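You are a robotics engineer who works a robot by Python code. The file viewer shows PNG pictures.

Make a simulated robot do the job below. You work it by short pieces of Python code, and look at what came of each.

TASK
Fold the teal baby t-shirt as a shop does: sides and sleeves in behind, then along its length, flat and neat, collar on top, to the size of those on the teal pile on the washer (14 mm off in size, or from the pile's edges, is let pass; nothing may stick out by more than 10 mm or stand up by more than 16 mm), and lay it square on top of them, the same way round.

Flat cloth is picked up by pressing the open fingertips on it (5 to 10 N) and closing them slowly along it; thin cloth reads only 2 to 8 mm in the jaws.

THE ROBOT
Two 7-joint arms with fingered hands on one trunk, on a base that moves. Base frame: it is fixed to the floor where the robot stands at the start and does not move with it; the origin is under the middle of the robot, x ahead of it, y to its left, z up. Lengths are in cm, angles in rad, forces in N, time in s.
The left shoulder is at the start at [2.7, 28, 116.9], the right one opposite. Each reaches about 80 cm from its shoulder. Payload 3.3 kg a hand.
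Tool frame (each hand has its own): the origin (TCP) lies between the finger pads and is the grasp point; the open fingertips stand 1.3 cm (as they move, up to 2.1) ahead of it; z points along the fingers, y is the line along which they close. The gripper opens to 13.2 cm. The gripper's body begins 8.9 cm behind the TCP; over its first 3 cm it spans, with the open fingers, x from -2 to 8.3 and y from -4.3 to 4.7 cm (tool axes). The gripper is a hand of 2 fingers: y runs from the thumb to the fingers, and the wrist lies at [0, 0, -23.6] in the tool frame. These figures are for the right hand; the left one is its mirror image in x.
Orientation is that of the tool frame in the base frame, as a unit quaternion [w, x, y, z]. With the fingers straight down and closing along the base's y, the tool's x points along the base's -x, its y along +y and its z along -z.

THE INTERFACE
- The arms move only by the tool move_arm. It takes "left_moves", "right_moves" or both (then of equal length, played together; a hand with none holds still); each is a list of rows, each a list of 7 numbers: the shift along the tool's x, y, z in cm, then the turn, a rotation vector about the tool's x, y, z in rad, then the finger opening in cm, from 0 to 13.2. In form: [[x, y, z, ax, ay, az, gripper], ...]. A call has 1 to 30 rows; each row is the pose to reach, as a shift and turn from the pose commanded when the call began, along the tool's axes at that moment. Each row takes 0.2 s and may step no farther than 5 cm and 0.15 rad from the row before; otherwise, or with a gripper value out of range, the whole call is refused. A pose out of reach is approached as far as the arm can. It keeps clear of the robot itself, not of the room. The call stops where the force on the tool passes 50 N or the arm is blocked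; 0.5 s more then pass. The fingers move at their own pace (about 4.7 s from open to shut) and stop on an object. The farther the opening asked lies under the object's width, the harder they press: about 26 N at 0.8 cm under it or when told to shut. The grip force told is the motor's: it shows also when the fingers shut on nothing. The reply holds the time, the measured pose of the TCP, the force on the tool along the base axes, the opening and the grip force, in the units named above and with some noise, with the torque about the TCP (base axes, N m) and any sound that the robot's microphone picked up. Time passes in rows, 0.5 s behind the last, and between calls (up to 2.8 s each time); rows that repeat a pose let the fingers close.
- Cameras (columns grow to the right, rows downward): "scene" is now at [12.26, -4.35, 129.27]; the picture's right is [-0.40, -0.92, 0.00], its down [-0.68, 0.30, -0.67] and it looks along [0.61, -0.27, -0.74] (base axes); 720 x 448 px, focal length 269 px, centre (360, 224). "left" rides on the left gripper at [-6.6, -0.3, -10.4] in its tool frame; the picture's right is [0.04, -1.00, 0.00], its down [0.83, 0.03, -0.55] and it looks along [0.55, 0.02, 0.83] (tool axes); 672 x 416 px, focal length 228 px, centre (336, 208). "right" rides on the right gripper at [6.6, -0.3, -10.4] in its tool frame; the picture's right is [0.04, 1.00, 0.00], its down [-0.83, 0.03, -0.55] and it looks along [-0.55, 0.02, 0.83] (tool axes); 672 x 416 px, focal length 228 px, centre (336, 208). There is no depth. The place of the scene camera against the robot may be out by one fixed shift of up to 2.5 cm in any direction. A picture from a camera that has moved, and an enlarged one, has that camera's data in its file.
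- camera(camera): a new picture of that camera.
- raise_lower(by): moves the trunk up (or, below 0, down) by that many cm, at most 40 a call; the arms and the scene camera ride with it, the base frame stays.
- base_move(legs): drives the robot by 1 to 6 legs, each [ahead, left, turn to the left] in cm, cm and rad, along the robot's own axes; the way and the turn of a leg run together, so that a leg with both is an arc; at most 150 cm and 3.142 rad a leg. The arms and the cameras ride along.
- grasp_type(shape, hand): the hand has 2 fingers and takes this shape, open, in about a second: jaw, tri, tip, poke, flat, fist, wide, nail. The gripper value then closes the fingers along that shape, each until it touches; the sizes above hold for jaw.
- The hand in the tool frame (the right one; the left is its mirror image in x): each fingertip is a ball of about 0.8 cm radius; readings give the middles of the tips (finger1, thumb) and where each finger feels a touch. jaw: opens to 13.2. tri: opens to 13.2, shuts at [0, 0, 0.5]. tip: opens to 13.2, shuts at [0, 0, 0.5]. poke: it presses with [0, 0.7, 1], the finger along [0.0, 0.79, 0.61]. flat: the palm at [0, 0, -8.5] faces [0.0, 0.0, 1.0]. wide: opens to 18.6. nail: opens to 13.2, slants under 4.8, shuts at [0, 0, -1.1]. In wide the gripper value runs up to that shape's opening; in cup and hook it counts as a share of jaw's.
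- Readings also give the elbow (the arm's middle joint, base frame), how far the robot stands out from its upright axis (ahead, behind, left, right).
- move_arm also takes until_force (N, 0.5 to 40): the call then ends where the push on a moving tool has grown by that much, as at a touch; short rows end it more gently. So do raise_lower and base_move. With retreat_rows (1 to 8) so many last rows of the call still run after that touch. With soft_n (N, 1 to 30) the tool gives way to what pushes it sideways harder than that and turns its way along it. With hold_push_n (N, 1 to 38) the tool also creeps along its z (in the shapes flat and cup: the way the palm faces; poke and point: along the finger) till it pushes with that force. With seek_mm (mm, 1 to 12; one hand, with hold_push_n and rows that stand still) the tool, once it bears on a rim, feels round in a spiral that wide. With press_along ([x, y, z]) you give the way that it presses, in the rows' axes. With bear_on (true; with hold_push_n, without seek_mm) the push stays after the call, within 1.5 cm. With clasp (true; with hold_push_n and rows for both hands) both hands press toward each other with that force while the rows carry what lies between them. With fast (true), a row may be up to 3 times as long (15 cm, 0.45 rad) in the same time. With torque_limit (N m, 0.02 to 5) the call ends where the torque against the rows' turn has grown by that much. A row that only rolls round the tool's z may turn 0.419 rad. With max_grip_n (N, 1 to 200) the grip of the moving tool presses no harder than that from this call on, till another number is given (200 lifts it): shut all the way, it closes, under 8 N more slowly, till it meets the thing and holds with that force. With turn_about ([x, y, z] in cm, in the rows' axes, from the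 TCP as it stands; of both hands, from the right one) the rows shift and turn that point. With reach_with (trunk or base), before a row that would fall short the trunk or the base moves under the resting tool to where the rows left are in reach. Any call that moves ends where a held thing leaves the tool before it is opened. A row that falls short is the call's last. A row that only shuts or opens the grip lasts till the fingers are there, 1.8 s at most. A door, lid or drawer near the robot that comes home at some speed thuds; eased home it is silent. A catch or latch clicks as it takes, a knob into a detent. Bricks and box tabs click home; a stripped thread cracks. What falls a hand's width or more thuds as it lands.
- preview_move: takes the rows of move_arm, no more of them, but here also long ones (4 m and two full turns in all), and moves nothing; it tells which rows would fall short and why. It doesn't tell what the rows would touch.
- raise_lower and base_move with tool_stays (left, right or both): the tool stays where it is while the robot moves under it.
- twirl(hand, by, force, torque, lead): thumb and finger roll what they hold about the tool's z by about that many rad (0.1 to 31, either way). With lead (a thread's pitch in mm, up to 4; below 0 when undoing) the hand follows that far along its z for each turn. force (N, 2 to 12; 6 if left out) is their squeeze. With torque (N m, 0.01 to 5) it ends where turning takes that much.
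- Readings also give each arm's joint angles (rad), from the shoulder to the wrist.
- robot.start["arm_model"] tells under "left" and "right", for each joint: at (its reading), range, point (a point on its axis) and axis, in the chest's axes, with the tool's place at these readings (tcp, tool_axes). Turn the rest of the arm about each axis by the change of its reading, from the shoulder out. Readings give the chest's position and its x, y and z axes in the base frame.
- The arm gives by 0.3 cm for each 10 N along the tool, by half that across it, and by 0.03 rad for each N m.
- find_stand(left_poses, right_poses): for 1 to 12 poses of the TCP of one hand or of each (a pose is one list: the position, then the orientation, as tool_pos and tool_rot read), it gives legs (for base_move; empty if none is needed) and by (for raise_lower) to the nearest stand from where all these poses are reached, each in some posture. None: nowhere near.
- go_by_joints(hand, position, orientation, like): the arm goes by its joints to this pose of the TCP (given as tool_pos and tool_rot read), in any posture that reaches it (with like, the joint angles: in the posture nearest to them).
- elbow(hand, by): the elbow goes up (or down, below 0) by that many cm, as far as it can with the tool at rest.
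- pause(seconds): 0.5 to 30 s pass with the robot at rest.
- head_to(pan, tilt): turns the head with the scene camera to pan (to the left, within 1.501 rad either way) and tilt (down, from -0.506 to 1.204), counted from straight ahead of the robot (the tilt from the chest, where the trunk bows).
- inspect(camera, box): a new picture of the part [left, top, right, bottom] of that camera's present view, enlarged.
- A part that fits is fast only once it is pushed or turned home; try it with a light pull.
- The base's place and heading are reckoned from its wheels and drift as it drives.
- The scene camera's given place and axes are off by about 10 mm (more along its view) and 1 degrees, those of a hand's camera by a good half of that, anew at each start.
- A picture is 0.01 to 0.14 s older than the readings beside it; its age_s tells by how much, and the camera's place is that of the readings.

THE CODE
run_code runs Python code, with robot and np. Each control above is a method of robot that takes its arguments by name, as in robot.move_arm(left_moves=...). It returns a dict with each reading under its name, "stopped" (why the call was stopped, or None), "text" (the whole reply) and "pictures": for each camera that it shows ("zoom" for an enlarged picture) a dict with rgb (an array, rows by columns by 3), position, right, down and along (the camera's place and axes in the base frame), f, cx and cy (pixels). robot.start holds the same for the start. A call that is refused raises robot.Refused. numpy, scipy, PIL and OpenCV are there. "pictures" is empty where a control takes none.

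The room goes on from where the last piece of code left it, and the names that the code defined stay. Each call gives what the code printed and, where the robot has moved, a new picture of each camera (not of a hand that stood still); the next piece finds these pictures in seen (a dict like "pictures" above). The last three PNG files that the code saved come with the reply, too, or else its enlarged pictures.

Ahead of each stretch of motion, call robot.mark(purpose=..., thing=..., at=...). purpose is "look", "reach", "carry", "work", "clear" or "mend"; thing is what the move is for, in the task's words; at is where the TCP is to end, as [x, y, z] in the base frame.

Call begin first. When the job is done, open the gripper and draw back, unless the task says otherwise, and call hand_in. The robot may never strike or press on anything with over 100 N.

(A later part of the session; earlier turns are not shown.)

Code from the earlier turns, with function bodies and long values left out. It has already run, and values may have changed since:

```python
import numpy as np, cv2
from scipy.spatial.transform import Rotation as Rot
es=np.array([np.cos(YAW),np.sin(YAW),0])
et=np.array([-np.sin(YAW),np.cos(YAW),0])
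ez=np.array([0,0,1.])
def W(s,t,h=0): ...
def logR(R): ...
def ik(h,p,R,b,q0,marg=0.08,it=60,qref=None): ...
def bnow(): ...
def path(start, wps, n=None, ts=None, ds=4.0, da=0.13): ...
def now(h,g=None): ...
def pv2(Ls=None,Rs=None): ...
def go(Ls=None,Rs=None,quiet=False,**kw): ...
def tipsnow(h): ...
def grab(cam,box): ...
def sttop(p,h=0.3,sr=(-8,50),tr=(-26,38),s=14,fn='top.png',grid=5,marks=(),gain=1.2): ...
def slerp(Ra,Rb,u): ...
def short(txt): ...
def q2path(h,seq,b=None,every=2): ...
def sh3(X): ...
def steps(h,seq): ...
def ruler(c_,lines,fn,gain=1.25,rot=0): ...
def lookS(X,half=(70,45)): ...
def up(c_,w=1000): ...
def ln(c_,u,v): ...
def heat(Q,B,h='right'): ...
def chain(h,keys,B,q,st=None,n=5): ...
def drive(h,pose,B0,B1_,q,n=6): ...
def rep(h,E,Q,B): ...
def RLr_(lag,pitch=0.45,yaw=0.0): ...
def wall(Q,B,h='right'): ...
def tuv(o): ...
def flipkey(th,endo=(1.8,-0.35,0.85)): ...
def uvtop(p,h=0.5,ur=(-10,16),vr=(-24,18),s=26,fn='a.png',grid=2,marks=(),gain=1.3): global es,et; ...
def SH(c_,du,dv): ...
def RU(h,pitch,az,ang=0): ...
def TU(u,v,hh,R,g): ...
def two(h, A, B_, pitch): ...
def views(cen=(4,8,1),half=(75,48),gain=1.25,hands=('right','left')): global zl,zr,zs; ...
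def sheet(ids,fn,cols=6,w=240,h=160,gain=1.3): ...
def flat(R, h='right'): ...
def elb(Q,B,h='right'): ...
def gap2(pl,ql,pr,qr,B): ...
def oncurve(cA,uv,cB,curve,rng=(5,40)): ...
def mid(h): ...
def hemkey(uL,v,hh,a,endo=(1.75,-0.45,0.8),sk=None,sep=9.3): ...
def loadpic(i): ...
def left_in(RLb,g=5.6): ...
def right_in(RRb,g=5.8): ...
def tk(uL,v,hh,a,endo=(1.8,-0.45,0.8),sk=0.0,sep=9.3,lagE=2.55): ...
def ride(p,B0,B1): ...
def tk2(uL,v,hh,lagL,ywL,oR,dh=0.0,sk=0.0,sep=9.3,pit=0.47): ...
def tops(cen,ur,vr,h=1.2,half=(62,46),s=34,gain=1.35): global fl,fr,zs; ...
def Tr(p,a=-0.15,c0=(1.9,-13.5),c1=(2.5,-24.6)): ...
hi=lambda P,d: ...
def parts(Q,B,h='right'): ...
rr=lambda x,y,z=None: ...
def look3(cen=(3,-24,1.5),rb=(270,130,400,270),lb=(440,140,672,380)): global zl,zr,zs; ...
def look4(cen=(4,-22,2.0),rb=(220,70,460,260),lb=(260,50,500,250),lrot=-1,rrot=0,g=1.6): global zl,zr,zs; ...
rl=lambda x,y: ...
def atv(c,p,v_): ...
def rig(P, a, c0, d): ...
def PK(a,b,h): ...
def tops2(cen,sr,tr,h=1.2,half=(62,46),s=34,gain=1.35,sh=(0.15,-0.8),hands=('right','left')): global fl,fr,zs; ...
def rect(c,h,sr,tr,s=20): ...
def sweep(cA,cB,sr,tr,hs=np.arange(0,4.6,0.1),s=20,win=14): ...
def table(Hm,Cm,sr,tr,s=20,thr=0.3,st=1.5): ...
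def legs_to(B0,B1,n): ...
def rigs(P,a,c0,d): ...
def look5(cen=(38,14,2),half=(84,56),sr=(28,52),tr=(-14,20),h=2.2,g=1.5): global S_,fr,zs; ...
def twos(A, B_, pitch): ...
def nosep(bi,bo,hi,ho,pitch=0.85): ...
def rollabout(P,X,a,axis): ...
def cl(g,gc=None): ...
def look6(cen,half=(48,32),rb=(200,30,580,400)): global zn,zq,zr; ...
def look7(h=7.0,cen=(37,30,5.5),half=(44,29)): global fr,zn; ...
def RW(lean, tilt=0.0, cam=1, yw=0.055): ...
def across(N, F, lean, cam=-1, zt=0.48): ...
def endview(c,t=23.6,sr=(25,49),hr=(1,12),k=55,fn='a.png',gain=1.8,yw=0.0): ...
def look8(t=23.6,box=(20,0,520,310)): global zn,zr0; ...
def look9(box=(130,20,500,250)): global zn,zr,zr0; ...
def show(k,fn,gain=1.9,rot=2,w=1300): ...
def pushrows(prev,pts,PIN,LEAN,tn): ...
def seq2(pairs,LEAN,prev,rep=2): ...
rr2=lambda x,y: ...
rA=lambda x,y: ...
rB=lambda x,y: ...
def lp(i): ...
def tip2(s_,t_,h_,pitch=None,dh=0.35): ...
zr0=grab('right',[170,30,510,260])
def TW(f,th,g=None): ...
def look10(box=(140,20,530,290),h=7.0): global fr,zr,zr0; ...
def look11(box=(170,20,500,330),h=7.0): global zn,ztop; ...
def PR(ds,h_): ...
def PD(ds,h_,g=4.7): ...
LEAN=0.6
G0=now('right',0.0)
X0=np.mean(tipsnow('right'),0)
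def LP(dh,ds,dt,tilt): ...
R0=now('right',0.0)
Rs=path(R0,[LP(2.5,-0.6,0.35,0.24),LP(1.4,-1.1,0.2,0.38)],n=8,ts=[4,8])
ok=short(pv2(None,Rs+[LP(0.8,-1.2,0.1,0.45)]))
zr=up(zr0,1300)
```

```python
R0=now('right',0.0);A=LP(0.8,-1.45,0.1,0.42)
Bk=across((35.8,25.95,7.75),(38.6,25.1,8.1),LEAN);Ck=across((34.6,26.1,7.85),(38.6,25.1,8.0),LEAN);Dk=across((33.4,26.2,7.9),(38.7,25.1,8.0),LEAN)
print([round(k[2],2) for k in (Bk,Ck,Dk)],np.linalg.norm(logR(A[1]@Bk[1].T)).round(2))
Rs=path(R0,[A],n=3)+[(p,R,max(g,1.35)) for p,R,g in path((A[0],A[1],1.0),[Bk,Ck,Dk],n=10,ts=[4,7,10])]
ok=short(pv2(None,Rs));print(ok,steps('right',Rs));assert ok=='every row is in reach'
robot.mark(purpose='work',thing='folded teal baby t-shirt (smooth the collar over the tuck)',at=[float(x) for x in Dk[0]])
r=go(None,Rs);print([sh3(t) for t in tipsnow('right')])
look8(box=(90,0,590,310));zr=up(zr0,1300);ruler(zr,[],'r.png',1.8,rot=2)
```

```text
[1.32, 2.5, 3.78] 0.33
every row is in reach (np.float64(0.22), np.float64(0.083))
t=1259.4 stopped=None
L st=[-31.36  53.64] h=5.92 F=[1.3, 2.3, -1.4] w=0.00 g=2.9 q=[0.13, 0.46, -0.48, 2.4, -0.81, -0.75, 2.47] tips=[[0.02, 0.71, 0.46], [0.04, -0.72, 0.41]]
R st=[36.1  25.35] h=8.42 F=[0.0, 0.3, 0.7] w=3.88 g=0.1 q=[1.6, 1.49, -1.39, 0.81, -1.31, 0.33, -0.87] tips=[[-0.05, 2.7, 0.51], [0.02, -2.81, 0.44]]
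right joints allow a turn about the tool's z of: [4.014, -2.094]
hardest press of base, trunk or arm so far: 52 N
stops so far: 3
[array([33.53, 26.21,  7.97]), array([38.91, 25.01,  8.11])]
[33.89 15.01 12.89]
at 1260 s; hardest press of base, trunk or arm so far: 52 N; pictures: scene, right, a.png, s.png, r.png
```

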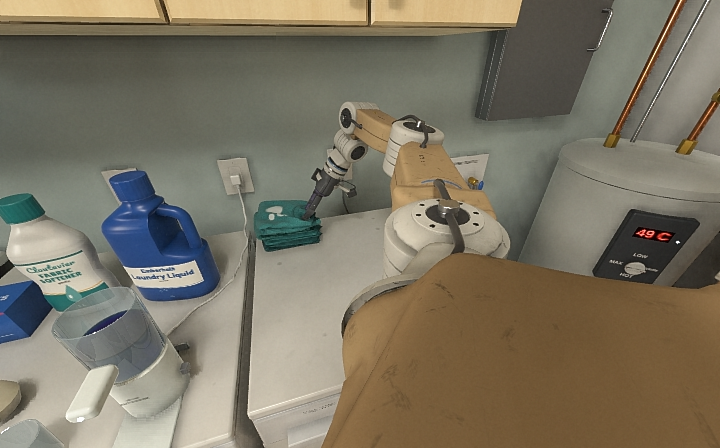

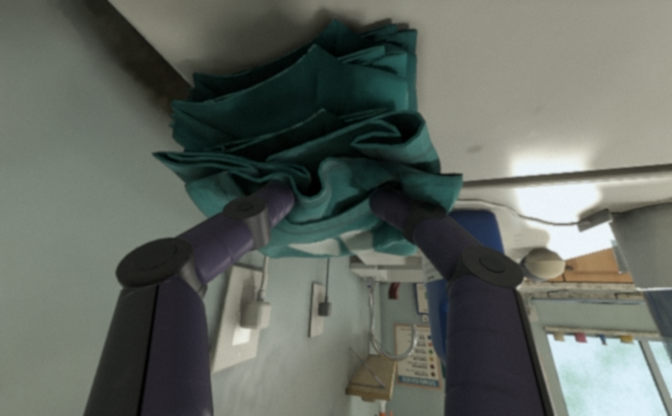

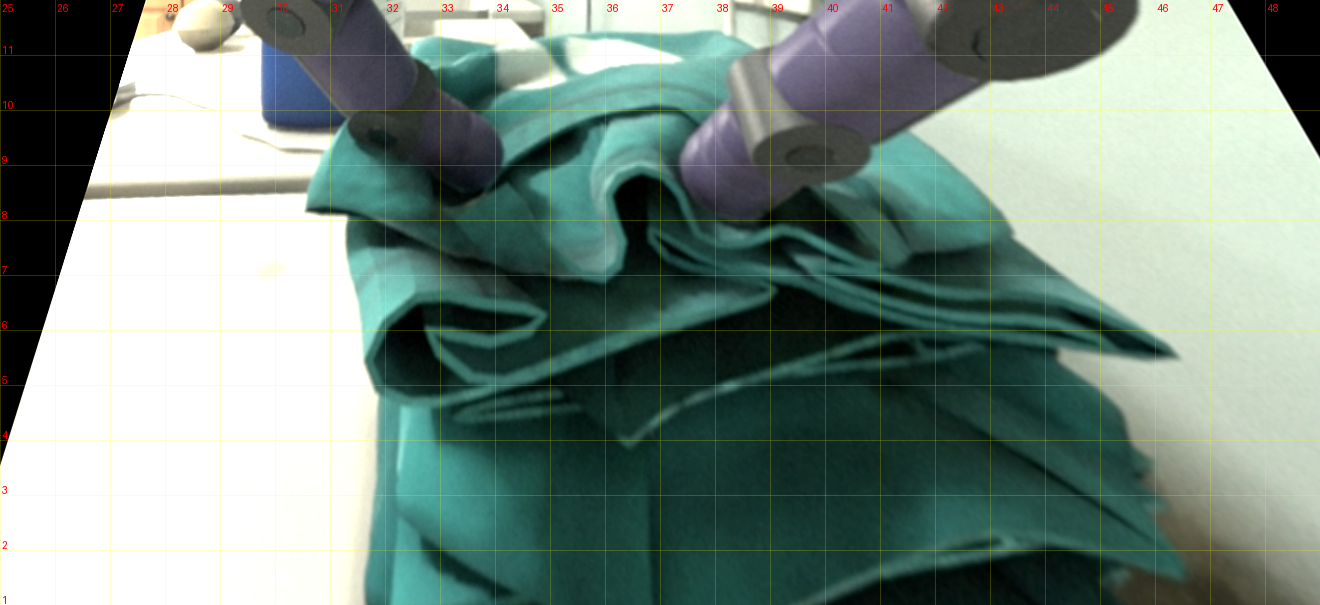

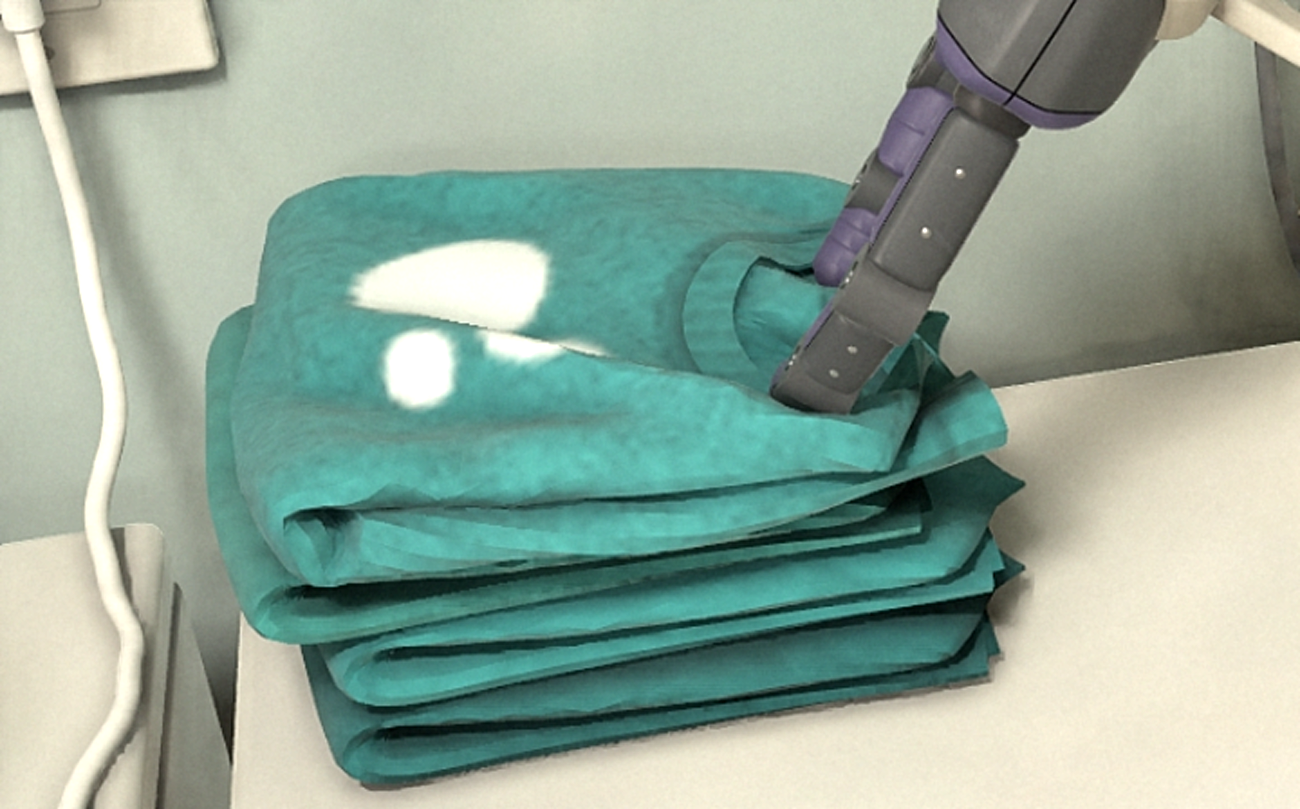

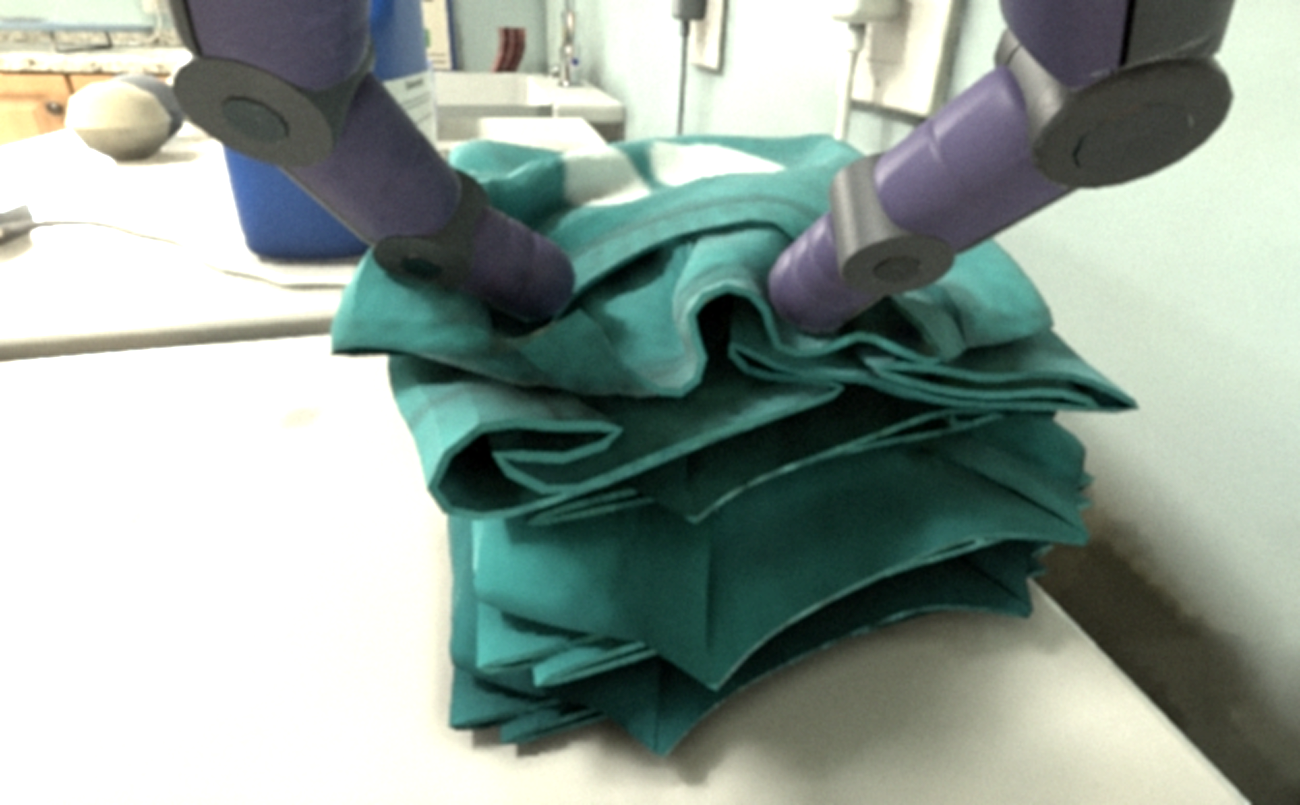

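```python
R0=now('right')
E1=across((34.7,26.1,7.9),(40.1,24.9,7.95),LEAN);E1=(E1[0],E1[1],3.9)
E2=across((35.0,26.3,8.6),(41.3,24.9,7.85),LEAN);E3=across((35.0,26.5,9.3),(42.2,24.9,7.8),LEAN)
Rs=path(R0,[E1],n=5)
ok=short(pv2(None,Rs+[E2,E3]));print(ok,q2path('right',Rs+[E2,E3])[-3:].round(2))
r=go(None,Rs);print([sh3(t) for t in tipsnow('right')])
look8(box=(90,0,590,310));zr=up(zr0,1300);ruler(zr,[],'r.png',1.8,rot=2)
```

```text
every row is in reach [[ 1.7   1.36 -1.52  0.48 -1.36  0.41 -1.05]
 [ 1.85  1.18 -2.48  0.32 -0.87  1.21 -0.57]
 [ 1.77  1.2  -2.55  0.3  -0.51  1.36 -0.22]]
t=1261.7 stopped=None
L st=[-31.36  53.64] h=5.91 F=[1.4, 2.1, -1.1] w=0.00 g=3.0 q=[0.13, 0.46, -0.48, 2.4, -0.81, -0.75, 2.47] tips=[[0.02, 0.71, 0.46], [0.04, -0.72, 0.41]]
R st=[37.27 25.17] h=8.23 F=[-0.3, 0.3, 1.0] w=3.90 g=0.2 q=[1.75, 1.38, -1.59, 0.56, -1.34, 0.42, -0.99] tips=[[-0.05, 2.7, 0.51], [0.02, -2.81, 0.44]]
right joints allow a turn about the tool's z of: [4.189, -2.269]
hardest press of base, trunk or arm so far: 52 N
stops so far: 3
[array([34.71, 26.07,  7.82]), array([40.07, 24.8 ,  7.87])]
[34.97 14.82 12.67]
at 1262 s; hardest press of base, trunk or arm so far: 52 N; pictures: scene, right, a.png, s.png, r.png
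```

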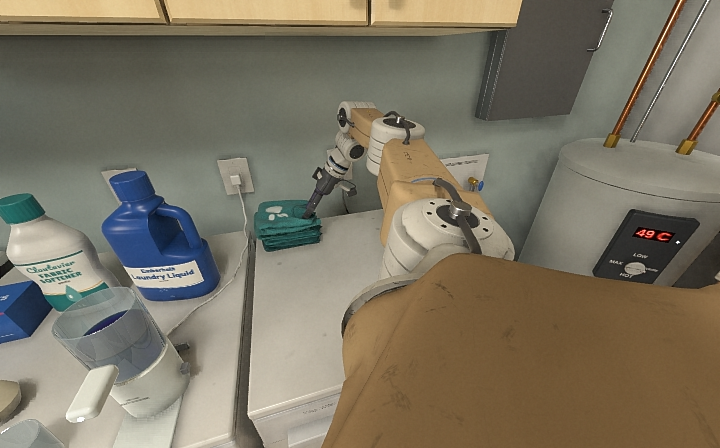

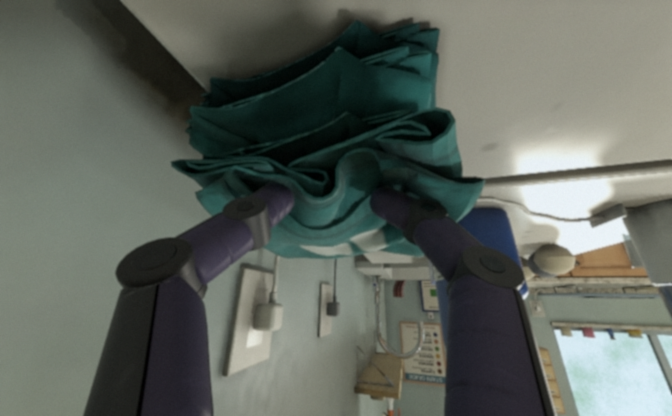

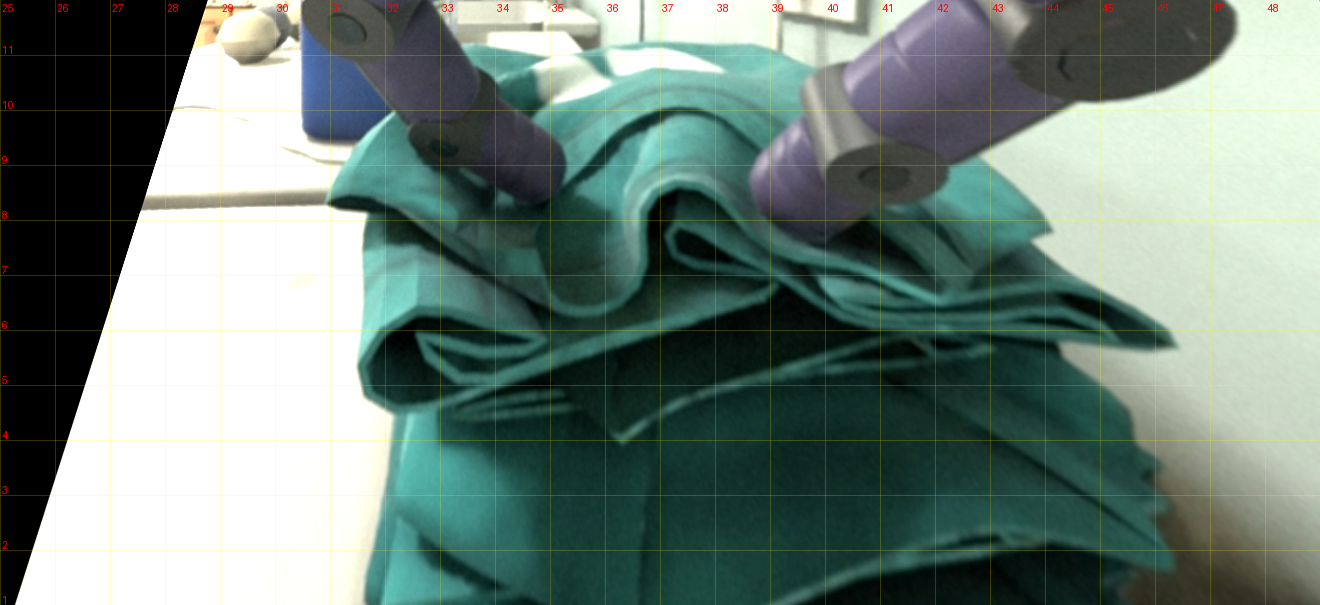

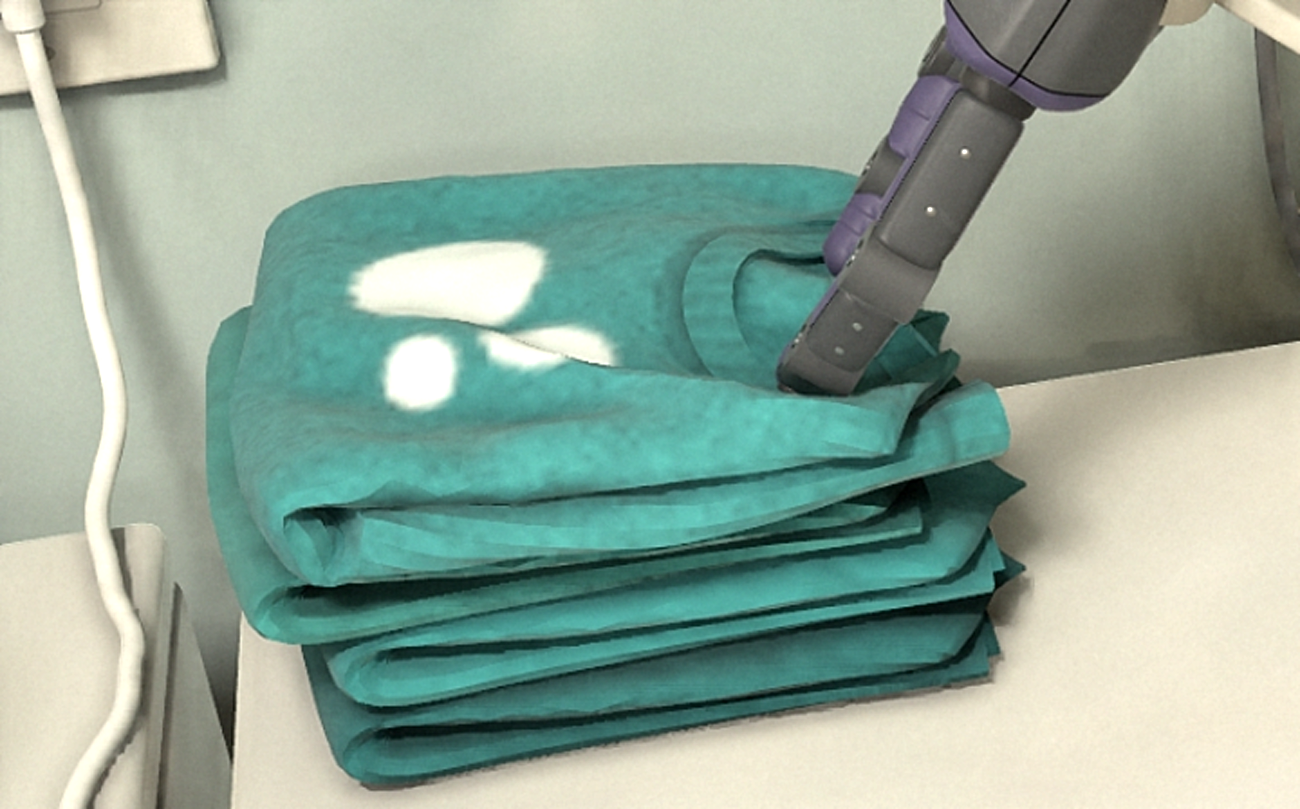

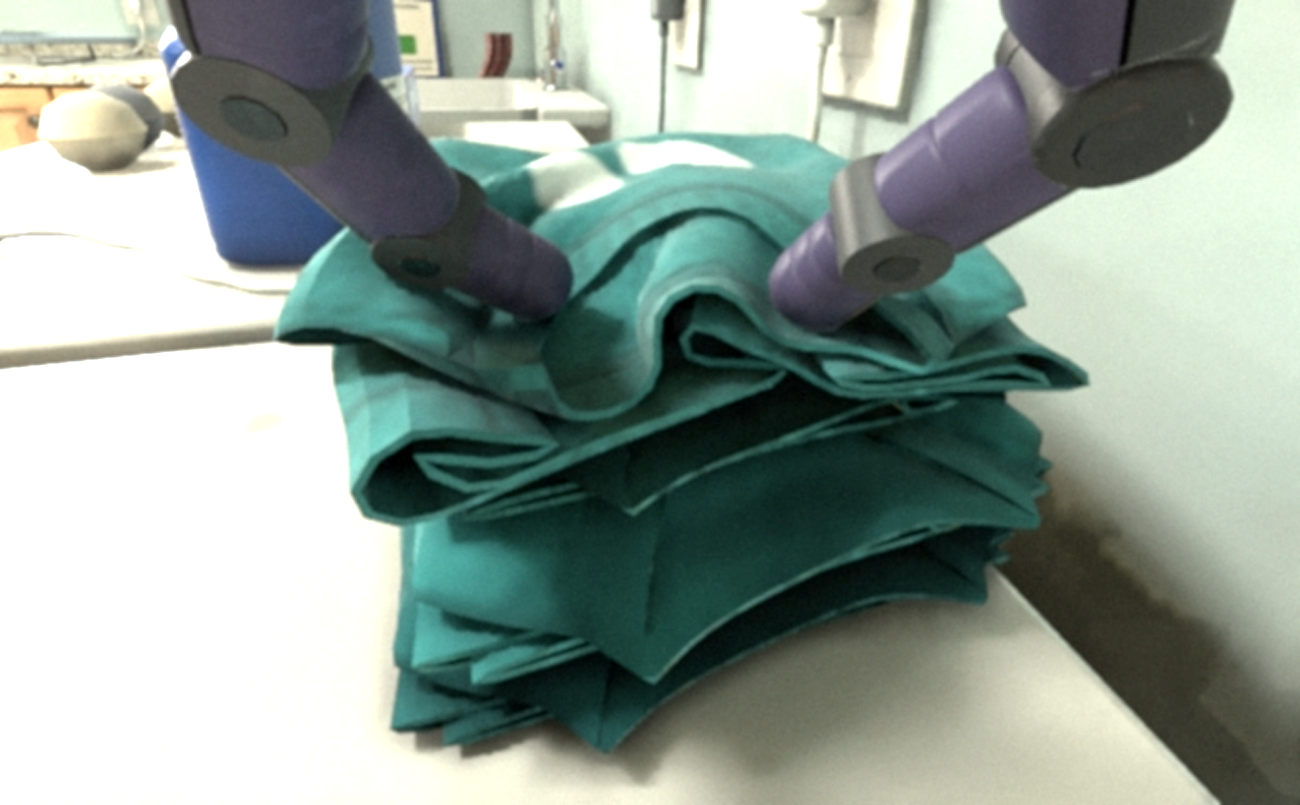

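```python
R0=now('right');PITCH=0.9
U=(R0[0]+3.2*ez-0.6*es-0.3*et,Rot.from_rotvec(-0.1*et).as_matrix()@R0[1],3.9)
Rs=path(R0,[U],n=5);ok=short(pv2(None,Rs));assert ok=='every row is in reach'
robot.mark(purpose='reach',thing='folded teal baby t-shirt (far shoulder)',at=[float(x) for x in W(41.5,29.5,8.8)])
r=go(None,Rs,quiet=True);zend=grab('right',[110,0,570,285]);ruler(up(zend,1300),[],'r.png',1.8,rot=2);print(sh3(zend['position']))
R0=now('right');V=TW((40.2,26.6,13.0),(39.7,32.6,13.0));V=(V[0],V[1],4.4)
Rs=path(R0,[(0.5*(R0[0]+V[0])+0.6*ez,slerp(R0[1],V[1],0.5),4.1),V],n=12,ts=[6,12])
ok=short(pv2(None,Rs));print(ok,steps('right',Rs),q2path('right',Rs)[[5,-1]].round(2));assert ok=='every row is in reach'
r=go(None,Rs);print([sh3(t) for t in tipsnow('right')])
look11(box=(160,70,510,400))
```

```text
[33.83 14.65 15.73]
every row is in reach (np.float64(0.58), np.float64(0.175)) [[ 2.07  1.29 -1.8   0.88 -1.44 -0.08 -1.61]
 [ 2.08  1.3  -1.95  1.32 -1.32 -0.47 -2.17]]
Traceback (most recent call last):
  File "code798", line 9, in <module>
    r=go(None,Rs);print([sh3(t) for t in tipsnow('right')])
  File "code22", line 14, in go
    r=upd(robot.move_arm(**kw))
          ~~~~~~~~~~~~~~^^^^^^
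Refused: row 1 steps farther than a row can; nothing moved
at 1263 s; hardest press of base, trunk or arm so far: 52 N; pictures: scene, right, r.png
```

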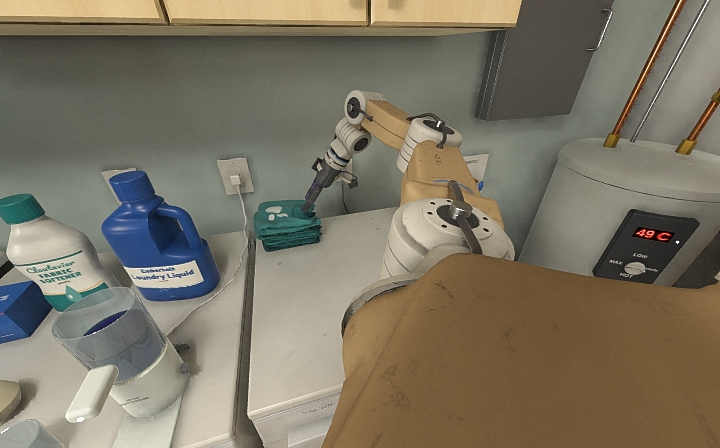

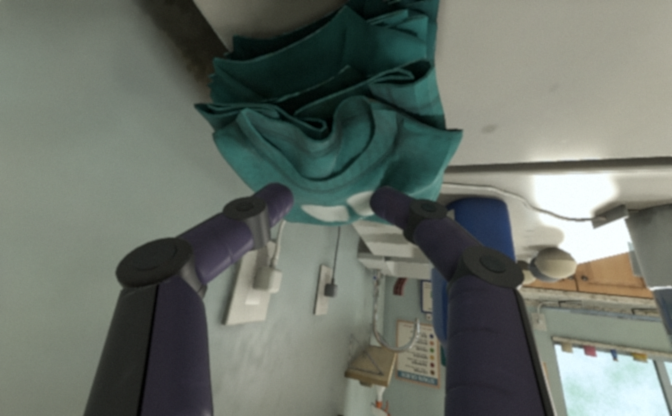

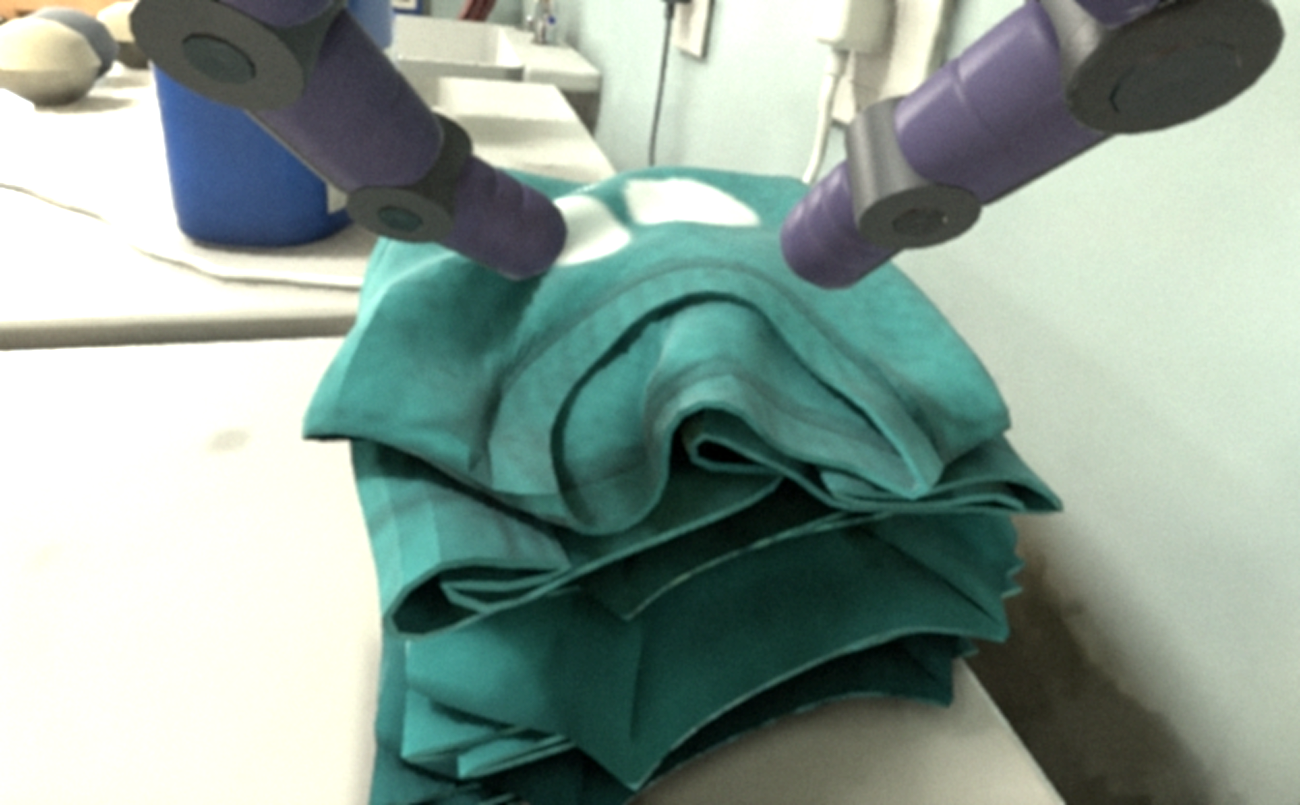

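```python
Rs=path(R0,[(0.5*(R0[0]+V[0])+0.6*ez,slerp(R0[1],V[1],0.5),4.1),V],n=16,ts=[8,16])
ok=short(pv2(None,Rs));print(ok,steps('right',Rs));assert ok=='every row is in reach'
r=go(None,Rs);print([sh3(t) for t in tipsnow('right')])
look11(box=(160,70,510,400))
sr=(29,47.5);tr=(21.5,42)
Hm,Cm=sweep(ztop,zend,sr,tr,hs=np.arange(5.5,10.3,0.08),win=10);table(Hm,Cm,sr,tr,thr=0.5,st=1.0)
```

```text
every row is in reach (np.float64(0.43), np.float64(0.131))
t=1267.4 stopped=None
L st=[-31.36  53.65] h=5.91 F=[1.4, 2.0, -1.3] w=0.06 g=3.2 q=[0.12, 0.46, -0.49, 2.4, -0.81, -0.75, 2.47] tips=[[0.02, 0.71, 0.46], [0.04, -0.72, 0.41]]
R st=[39.68 29.53] h=13.31 F=[-0.2, 0.1, 0.6] w=4.39 g=0.0 q=[2.07, 1.29, -1.92, 1.32, -1.34, -0.48, -2.17] tips=[[0.05, 2.89, 0.47], [0.01, -2.97, 0.43]]
right joints allow a turn about the tool's z of: [5.236, -0.873]
hardest press of base, trunk or arm so far: 52 N
stops so far: 3
[array([40.25, 26.68, 12.97]), array([39.71, 32.52, 12.99])]
[38.51 29.53 24.79]
       41.0  40.0  39.0  38.0  37.0  36.0  35.0  34.0  33.0  32.0  31.0  30.0  29.0  28.0  27.0  26.0  25.0  24.0  23.0  22.0
 46.5     .   6.8     .     .     .     .   7.3   7.1     .     .     .     .     .   8.9   8.9     .   9.6   9.6   9.3   9.2
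 45.5     .     .  10.3   8.5     .     .     .     .     .     .   9.5   9.8     .     .   6.3   9.7   9.7   9.4   9.2   9.2
 44.5     .     .     .     .     .     .     .     .     .     .     .     .     .     .   7.6     .     .     .     .     .
 43.5     .     .   8.5     .     .     .     .     .   6.9   7.1     .     .     .     .     .     .     .     .     .   8.4
 42.5   5.5     .   8.6     .   8.5   8.5   8.4     .     .   6.9   6.9     .   5.7     .   6.8   8.1     .     .     .     .
 41.5   8.1     .   8.6   5.8   8.5   8.5   8.5   8.5   8.8     .     .     .     .   5.8   6.9     .     .     .     .     .
 40.5   5.7     .   8.7   8.7   8.6   8.5     .   9.9     .     .     .     .   8.1     .   5.7     .     .     .     .     .
 39.5     .   6.1     .     .     .     .     .   7.9  10.0   8.8     .   9.0   8.1     .   7.0     .     .     .     .     .
 38.5     .     .   6.1     .     .     .     .     .     .     .   6.0   9.9     .     .   8.7   8.5     .     .     .     .
 37.5   7.7  10.0   7.1     .     .   5.7     .   9.6   8.4   8.5     .     .     .     .   8.2   8.3     .  10.3   5.8     .
 36.5   7.7     .     .     .     .     .   8.5     .   8.4   8.1   8.1   8.1     .     .     .     .     .     .  10.3     .
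 35.5     .     .   8.1   8.7   8.2     .     .     .     .     .   8.1   7.7   7.6   7.2   6.9   6.7   7.3     .   9.5     .
 34.5     .     .     .     .   8.7     .     .     .     .     .   7.7   7.5   7.3   7.2   6.9   6.6   7.3   7.7     .     .
 33.5   7.8     .  10.1  10.2   8.7   8.9     .     .     .     .   6.3   6.6   7.0   7.3   7.2   7.1   7.7   8.1     .     .
 32.5     .     .  10.1  10.2     .     .   9.3   6.0   6.1   8.1  10.3     .     .   9.0   9.1   7.7   7.8     .   9.5     .
 31.5   9.7     .  10.1     .     .   6.3   8.6     .     .     .  10.3     .     .   9.0   8.8   8.5   7.8   7.8   7.7   7.0
 30.5     .     .     .     .  10.3   8.5   8.6   6.1     .     .     .     .     .     .   7.5   7.9   7.9   7.9   7.8   7.2
 29.5     .     .     .     .     .   7.7     .   8.4   5.7     .   7.5   8.0     .   6.1   7.0   7.4   8.0   7.8   7.7     .
at 1267 s; hardest press of base, trunk or arm so far: 52 N; pictures: scene, right, a.png, s.png
```

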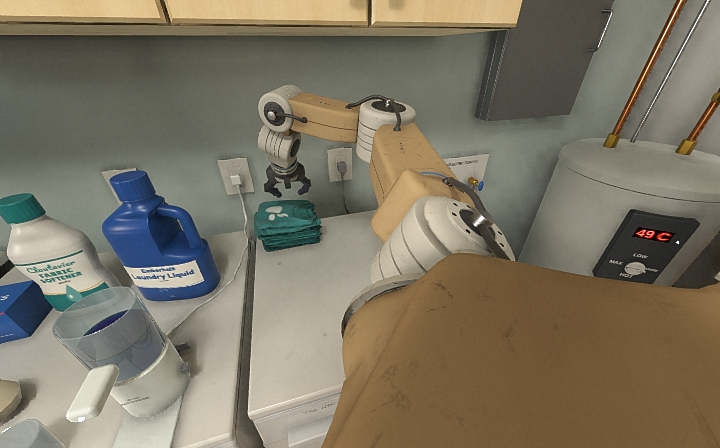

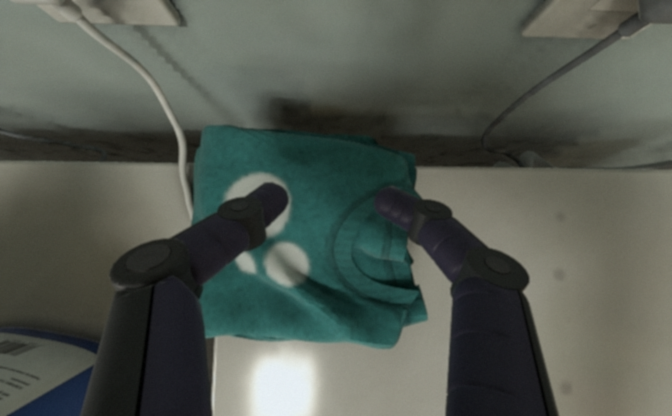

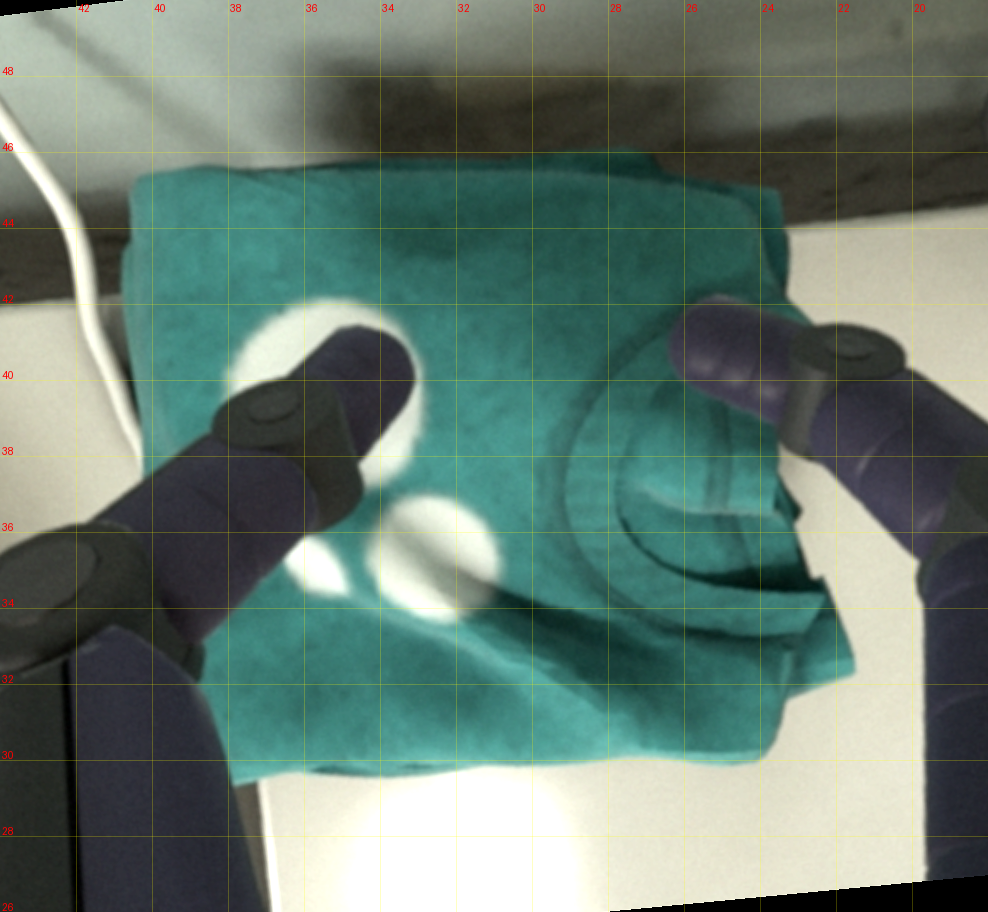

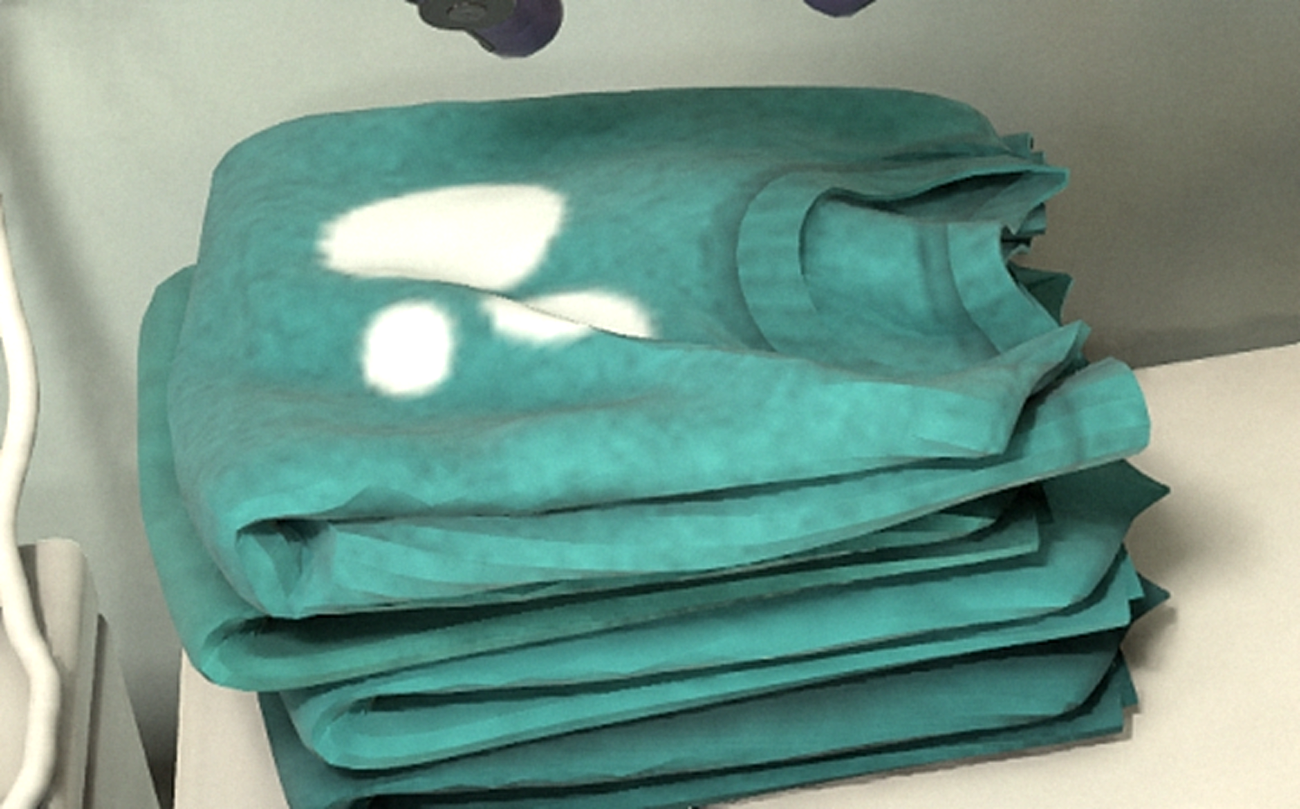

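```python
R0=now('right');PITCH=0.95
K0=TW((38.6,37.9,7.3),(38.3,41.2,7.1));g0=1.75;K0=(K0[0],K0[1],g0);V=(K0[0]+3.3*ez,K0[1],g0)
Rs=path(R0,[(0.5*(R0[0]+V[0])+0.9*ez,slerp(R0[1],V[1],0.5),3.0),V],n=9,ts=[4.5,9])
UP=(K0[0]+2.6*ez+1.2*et,K0[1],0.0);Q=q2path('right',Rs+[K0,UP]);q,e,Pj=ik('right',UP[0],UP[1],bnow(),Q[-1])
ok=short(pv2(None,Rs+[K0,UP]));print(ok,steps('right',Rs),Q[-3:].round(2),'wrist',sh3(Pj[5]),sh3(Pj[3]));assert ok=='every row is in reach'
robot.mark(purpose='reach',thing='folded teal baby t-shirt (middle of the fold)',at=[float(x) for x in K0[0]])
r=go(None,Rs);print([sh3(t) for t in tipsnow('right')])
ztop=grab('right',[200,60,620,380]);sttop(ztop,h=7.0,sr=(26,50),tr=(20,46),s=38,fn='a.png',grid=2,gain=1.6);print(sh3(ztop['position']))
zn=up(lookS(W(37,33,6),half=(44,29)),1300);ruler(zn,[],'s.png',1.6)
```

```text
every row is in reach (np.float64(1.3), np.float64(0.009)) [[ 1.87  0.89 -1.96  0.92 -1.27 -0.32 -2.13]
 [ 1.8   0.9  -1.96  0.93 -1.19 -0.33 -2.11]
 [ 1.84  0.84 -1.96  0.85 -1.24 -0.3  -2.14]] wrist [24.35 40.65 29.37] [10.56 23.24 36.25]
t=1269.7 stopped=None
L st=[-31.36  53.65] h=5.92 F=[1.3, 2.0, -1.4] w=0.00 g=3.1 q=[0.12, 0.45, -0.49, 2.41, -0.81, -0.76, 2.47] tips=[[0.02, 0.71, 0.46], [0.04, -0.72, 0.41]]
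R st=[38.17 39.49] h=10.88 F=[0.0, 0.0, 0.7] w=1.67 g=0.1 q=[1.88, 0.89, -1.93, 0.92, -1.29, -0.34, -2.14] tips=[[-0.01, 1.71, 0.47], [0.0, -1.76, 0.54]]
right joints allow a turn about the tool's z of: [6.283, -1.047]
hardest press of base, trunk or arm so far: 52 N
stops so far: 3
[array([38.59, 37.79, 10.6 ]), array([38.33, 41.24, 10.33])]
[37.45 40.26 22.37]
at 1270 s; hardest press of base, trunk or arm so far: 52 N; pictures: scene, right, a.png, s.png
```

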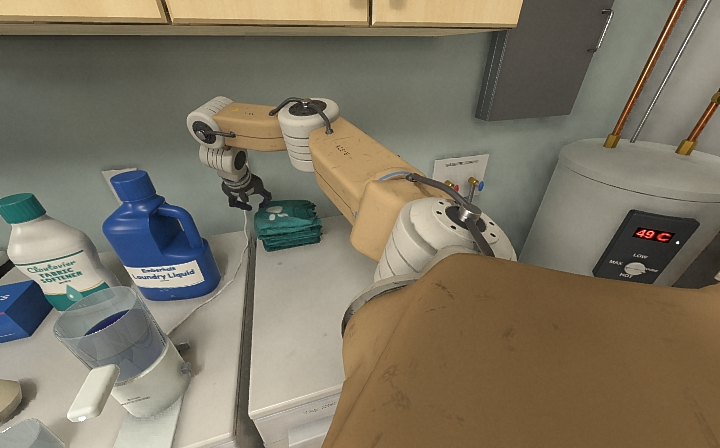

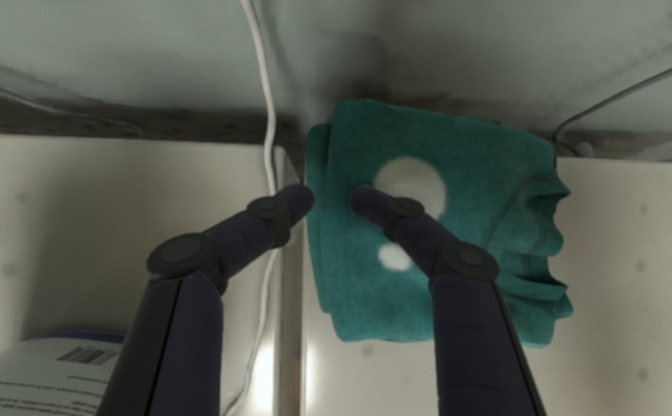

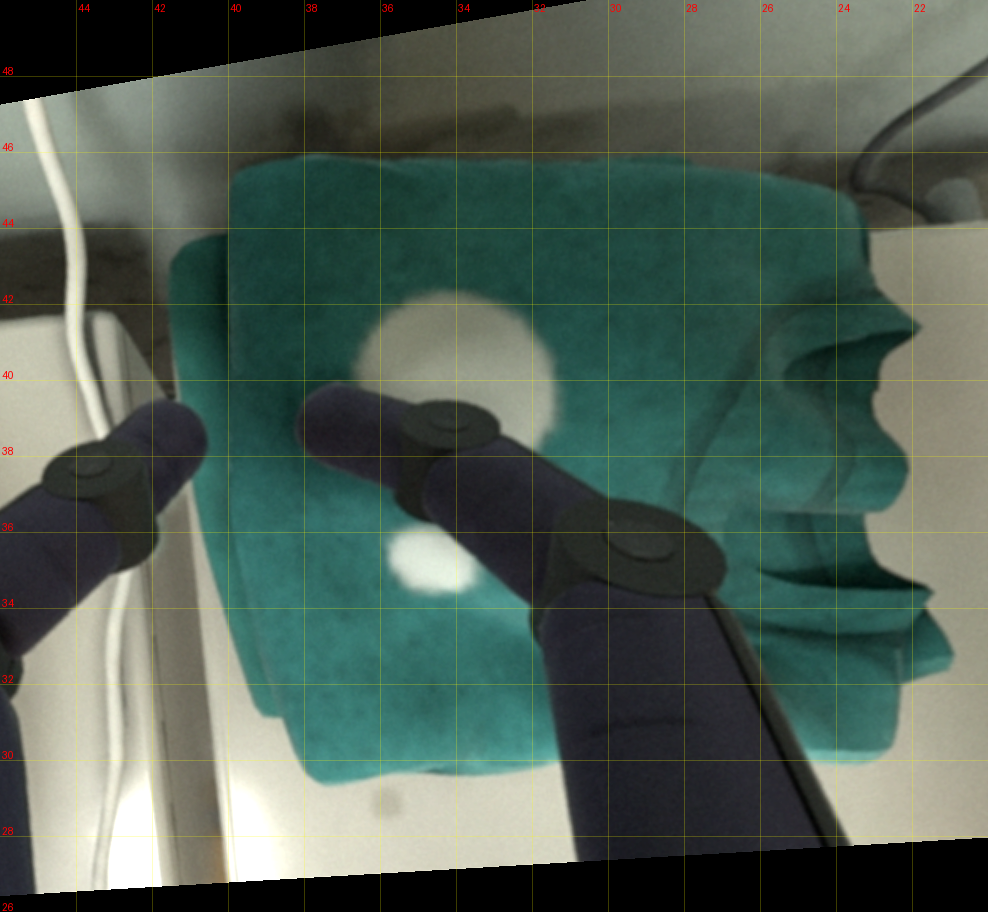

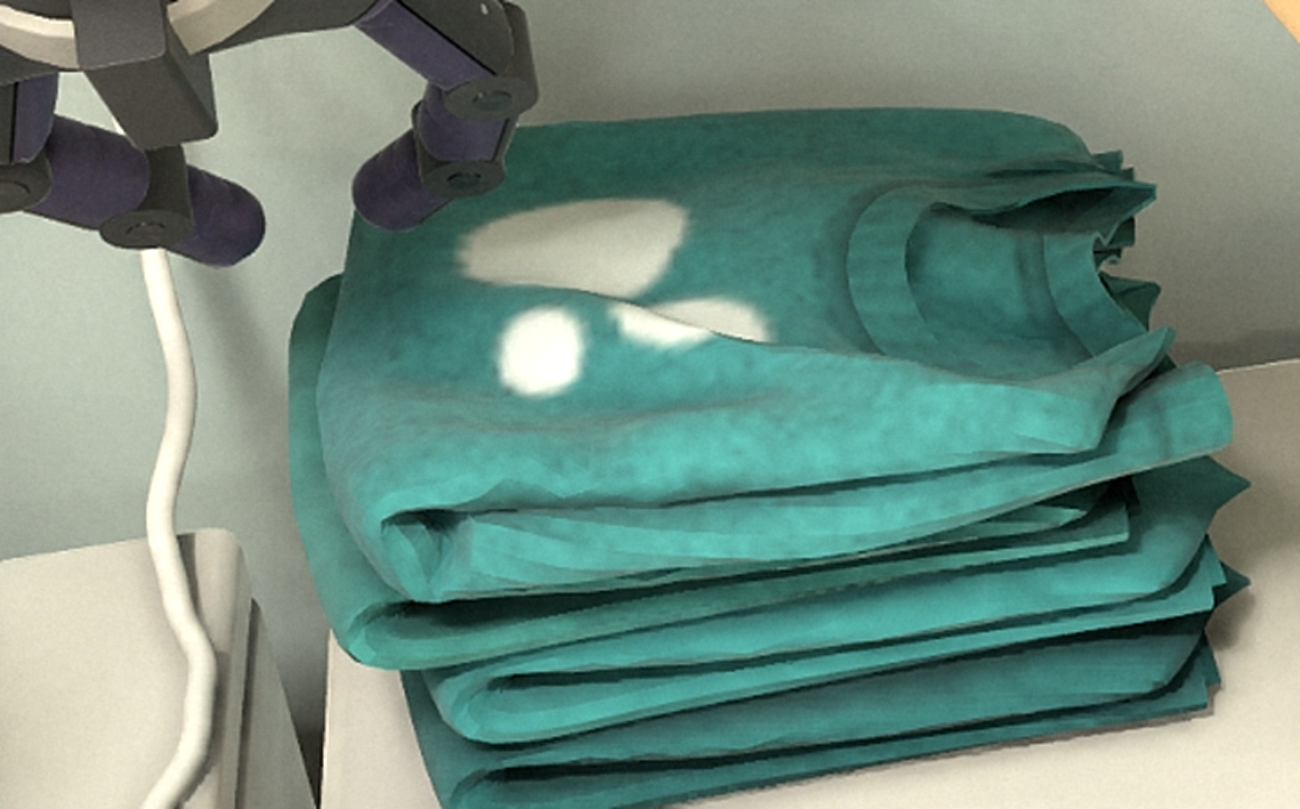

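```python
R0=now('right');K0=TW((38.6,37.75,7.45),(38.3,41.05,7.1));K0=(K0[0],K0[1],g0)
r=go(None,path(R0,[(K0[0]+0.5*ez,K0[1],g0)],n=4),quiet=True);print(r['right_ft_force'],[sh3(t) for t in tipsnow('right')])
r=go(None,[(K0[0]+dh*ez,K0[1],g0) for dh in (0.3,0.15,0.0,-0.12)],until_force=1.5,quiet=True);print(r['stopped'],r['right_ft_force'],[sh3(t) for t in tipsnow('right')])
R0=now('right')
Rs=[(R0[0]-d*et+0.25*d*ez,R0[1],0.0) for d in (0.05,0.2,0.35,0.45,0.45,0.45)]
robot.mark(purpose='work',thing='folded teal baby t-shirt (narrow the fold end and draw it level)',at=[float(x) for x in R0[0]+1.0*et])
r=go(None,Rs);print([sh3(t) for t in tipsnow('right')])
def look12(h=7.0):
    global ztop,zn
    ztop=grab('right',[200,30,660,400]);sttop(ztop,h=h,sr=(26,50),tr=(20,46),s=38,fn='a.png',grid=2,gain=1.7);print(sh3(ztop['position']))
    zn=up(lookS(W(37,33,6),half=(44,29)),1300);ruler(zn,[],'s.png',1.6)
look12()
```

```text
[-0.1, 0.1, 0.6] [array([38.62, 37.8 ,  7.95]), array([38.36, 41.24,  7.54])]
None [-0.2, 0.5, 1.8] [array([38.6 , 37.63,  7.36]), array([38.34, 41.07,  6.94])]
t=1274.4 stopped=None
L st=[-31.36  53.65] h=5.92 F=[1.5, 2.2, -1.1] w=0.00 g=2.9 q=[0.12, 0.46, -0.49, 2.41, -0.81, -0.76, 2.47] tips=[[0.02, 0.71, 0.46], [0.04, -0.72, 0.41]]
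R st=[38.14 38.93] h=7.65 F=[-0.3, 0.7, 1.0] w=0.00 g=14.1 q=[1.8, 0.88, -1.95, 0.91, -1.24, -0.36, -2.12] tips=[[0.02, 0.79, 0.54], [0.01, -0.21, 0.4]]
left_mean force: [1.52, 2.18, -1.12]
right_mean force: [-0.27, 0.58, 1.09]
right joints allow a turn about the tool's z of: [6.283, -1.047]
hardest press of base, trunk or arm so far: 52 N
stops so far: 3
[array([38.55, 38.13,  7.31]), array([38.37, 39.12,  7.31])]
[37.39 40.2  19.11]
at 1274 s; hardest press of base, trunk or arm so far: 52 N; pictures: scene, right, a.png, s.png
```

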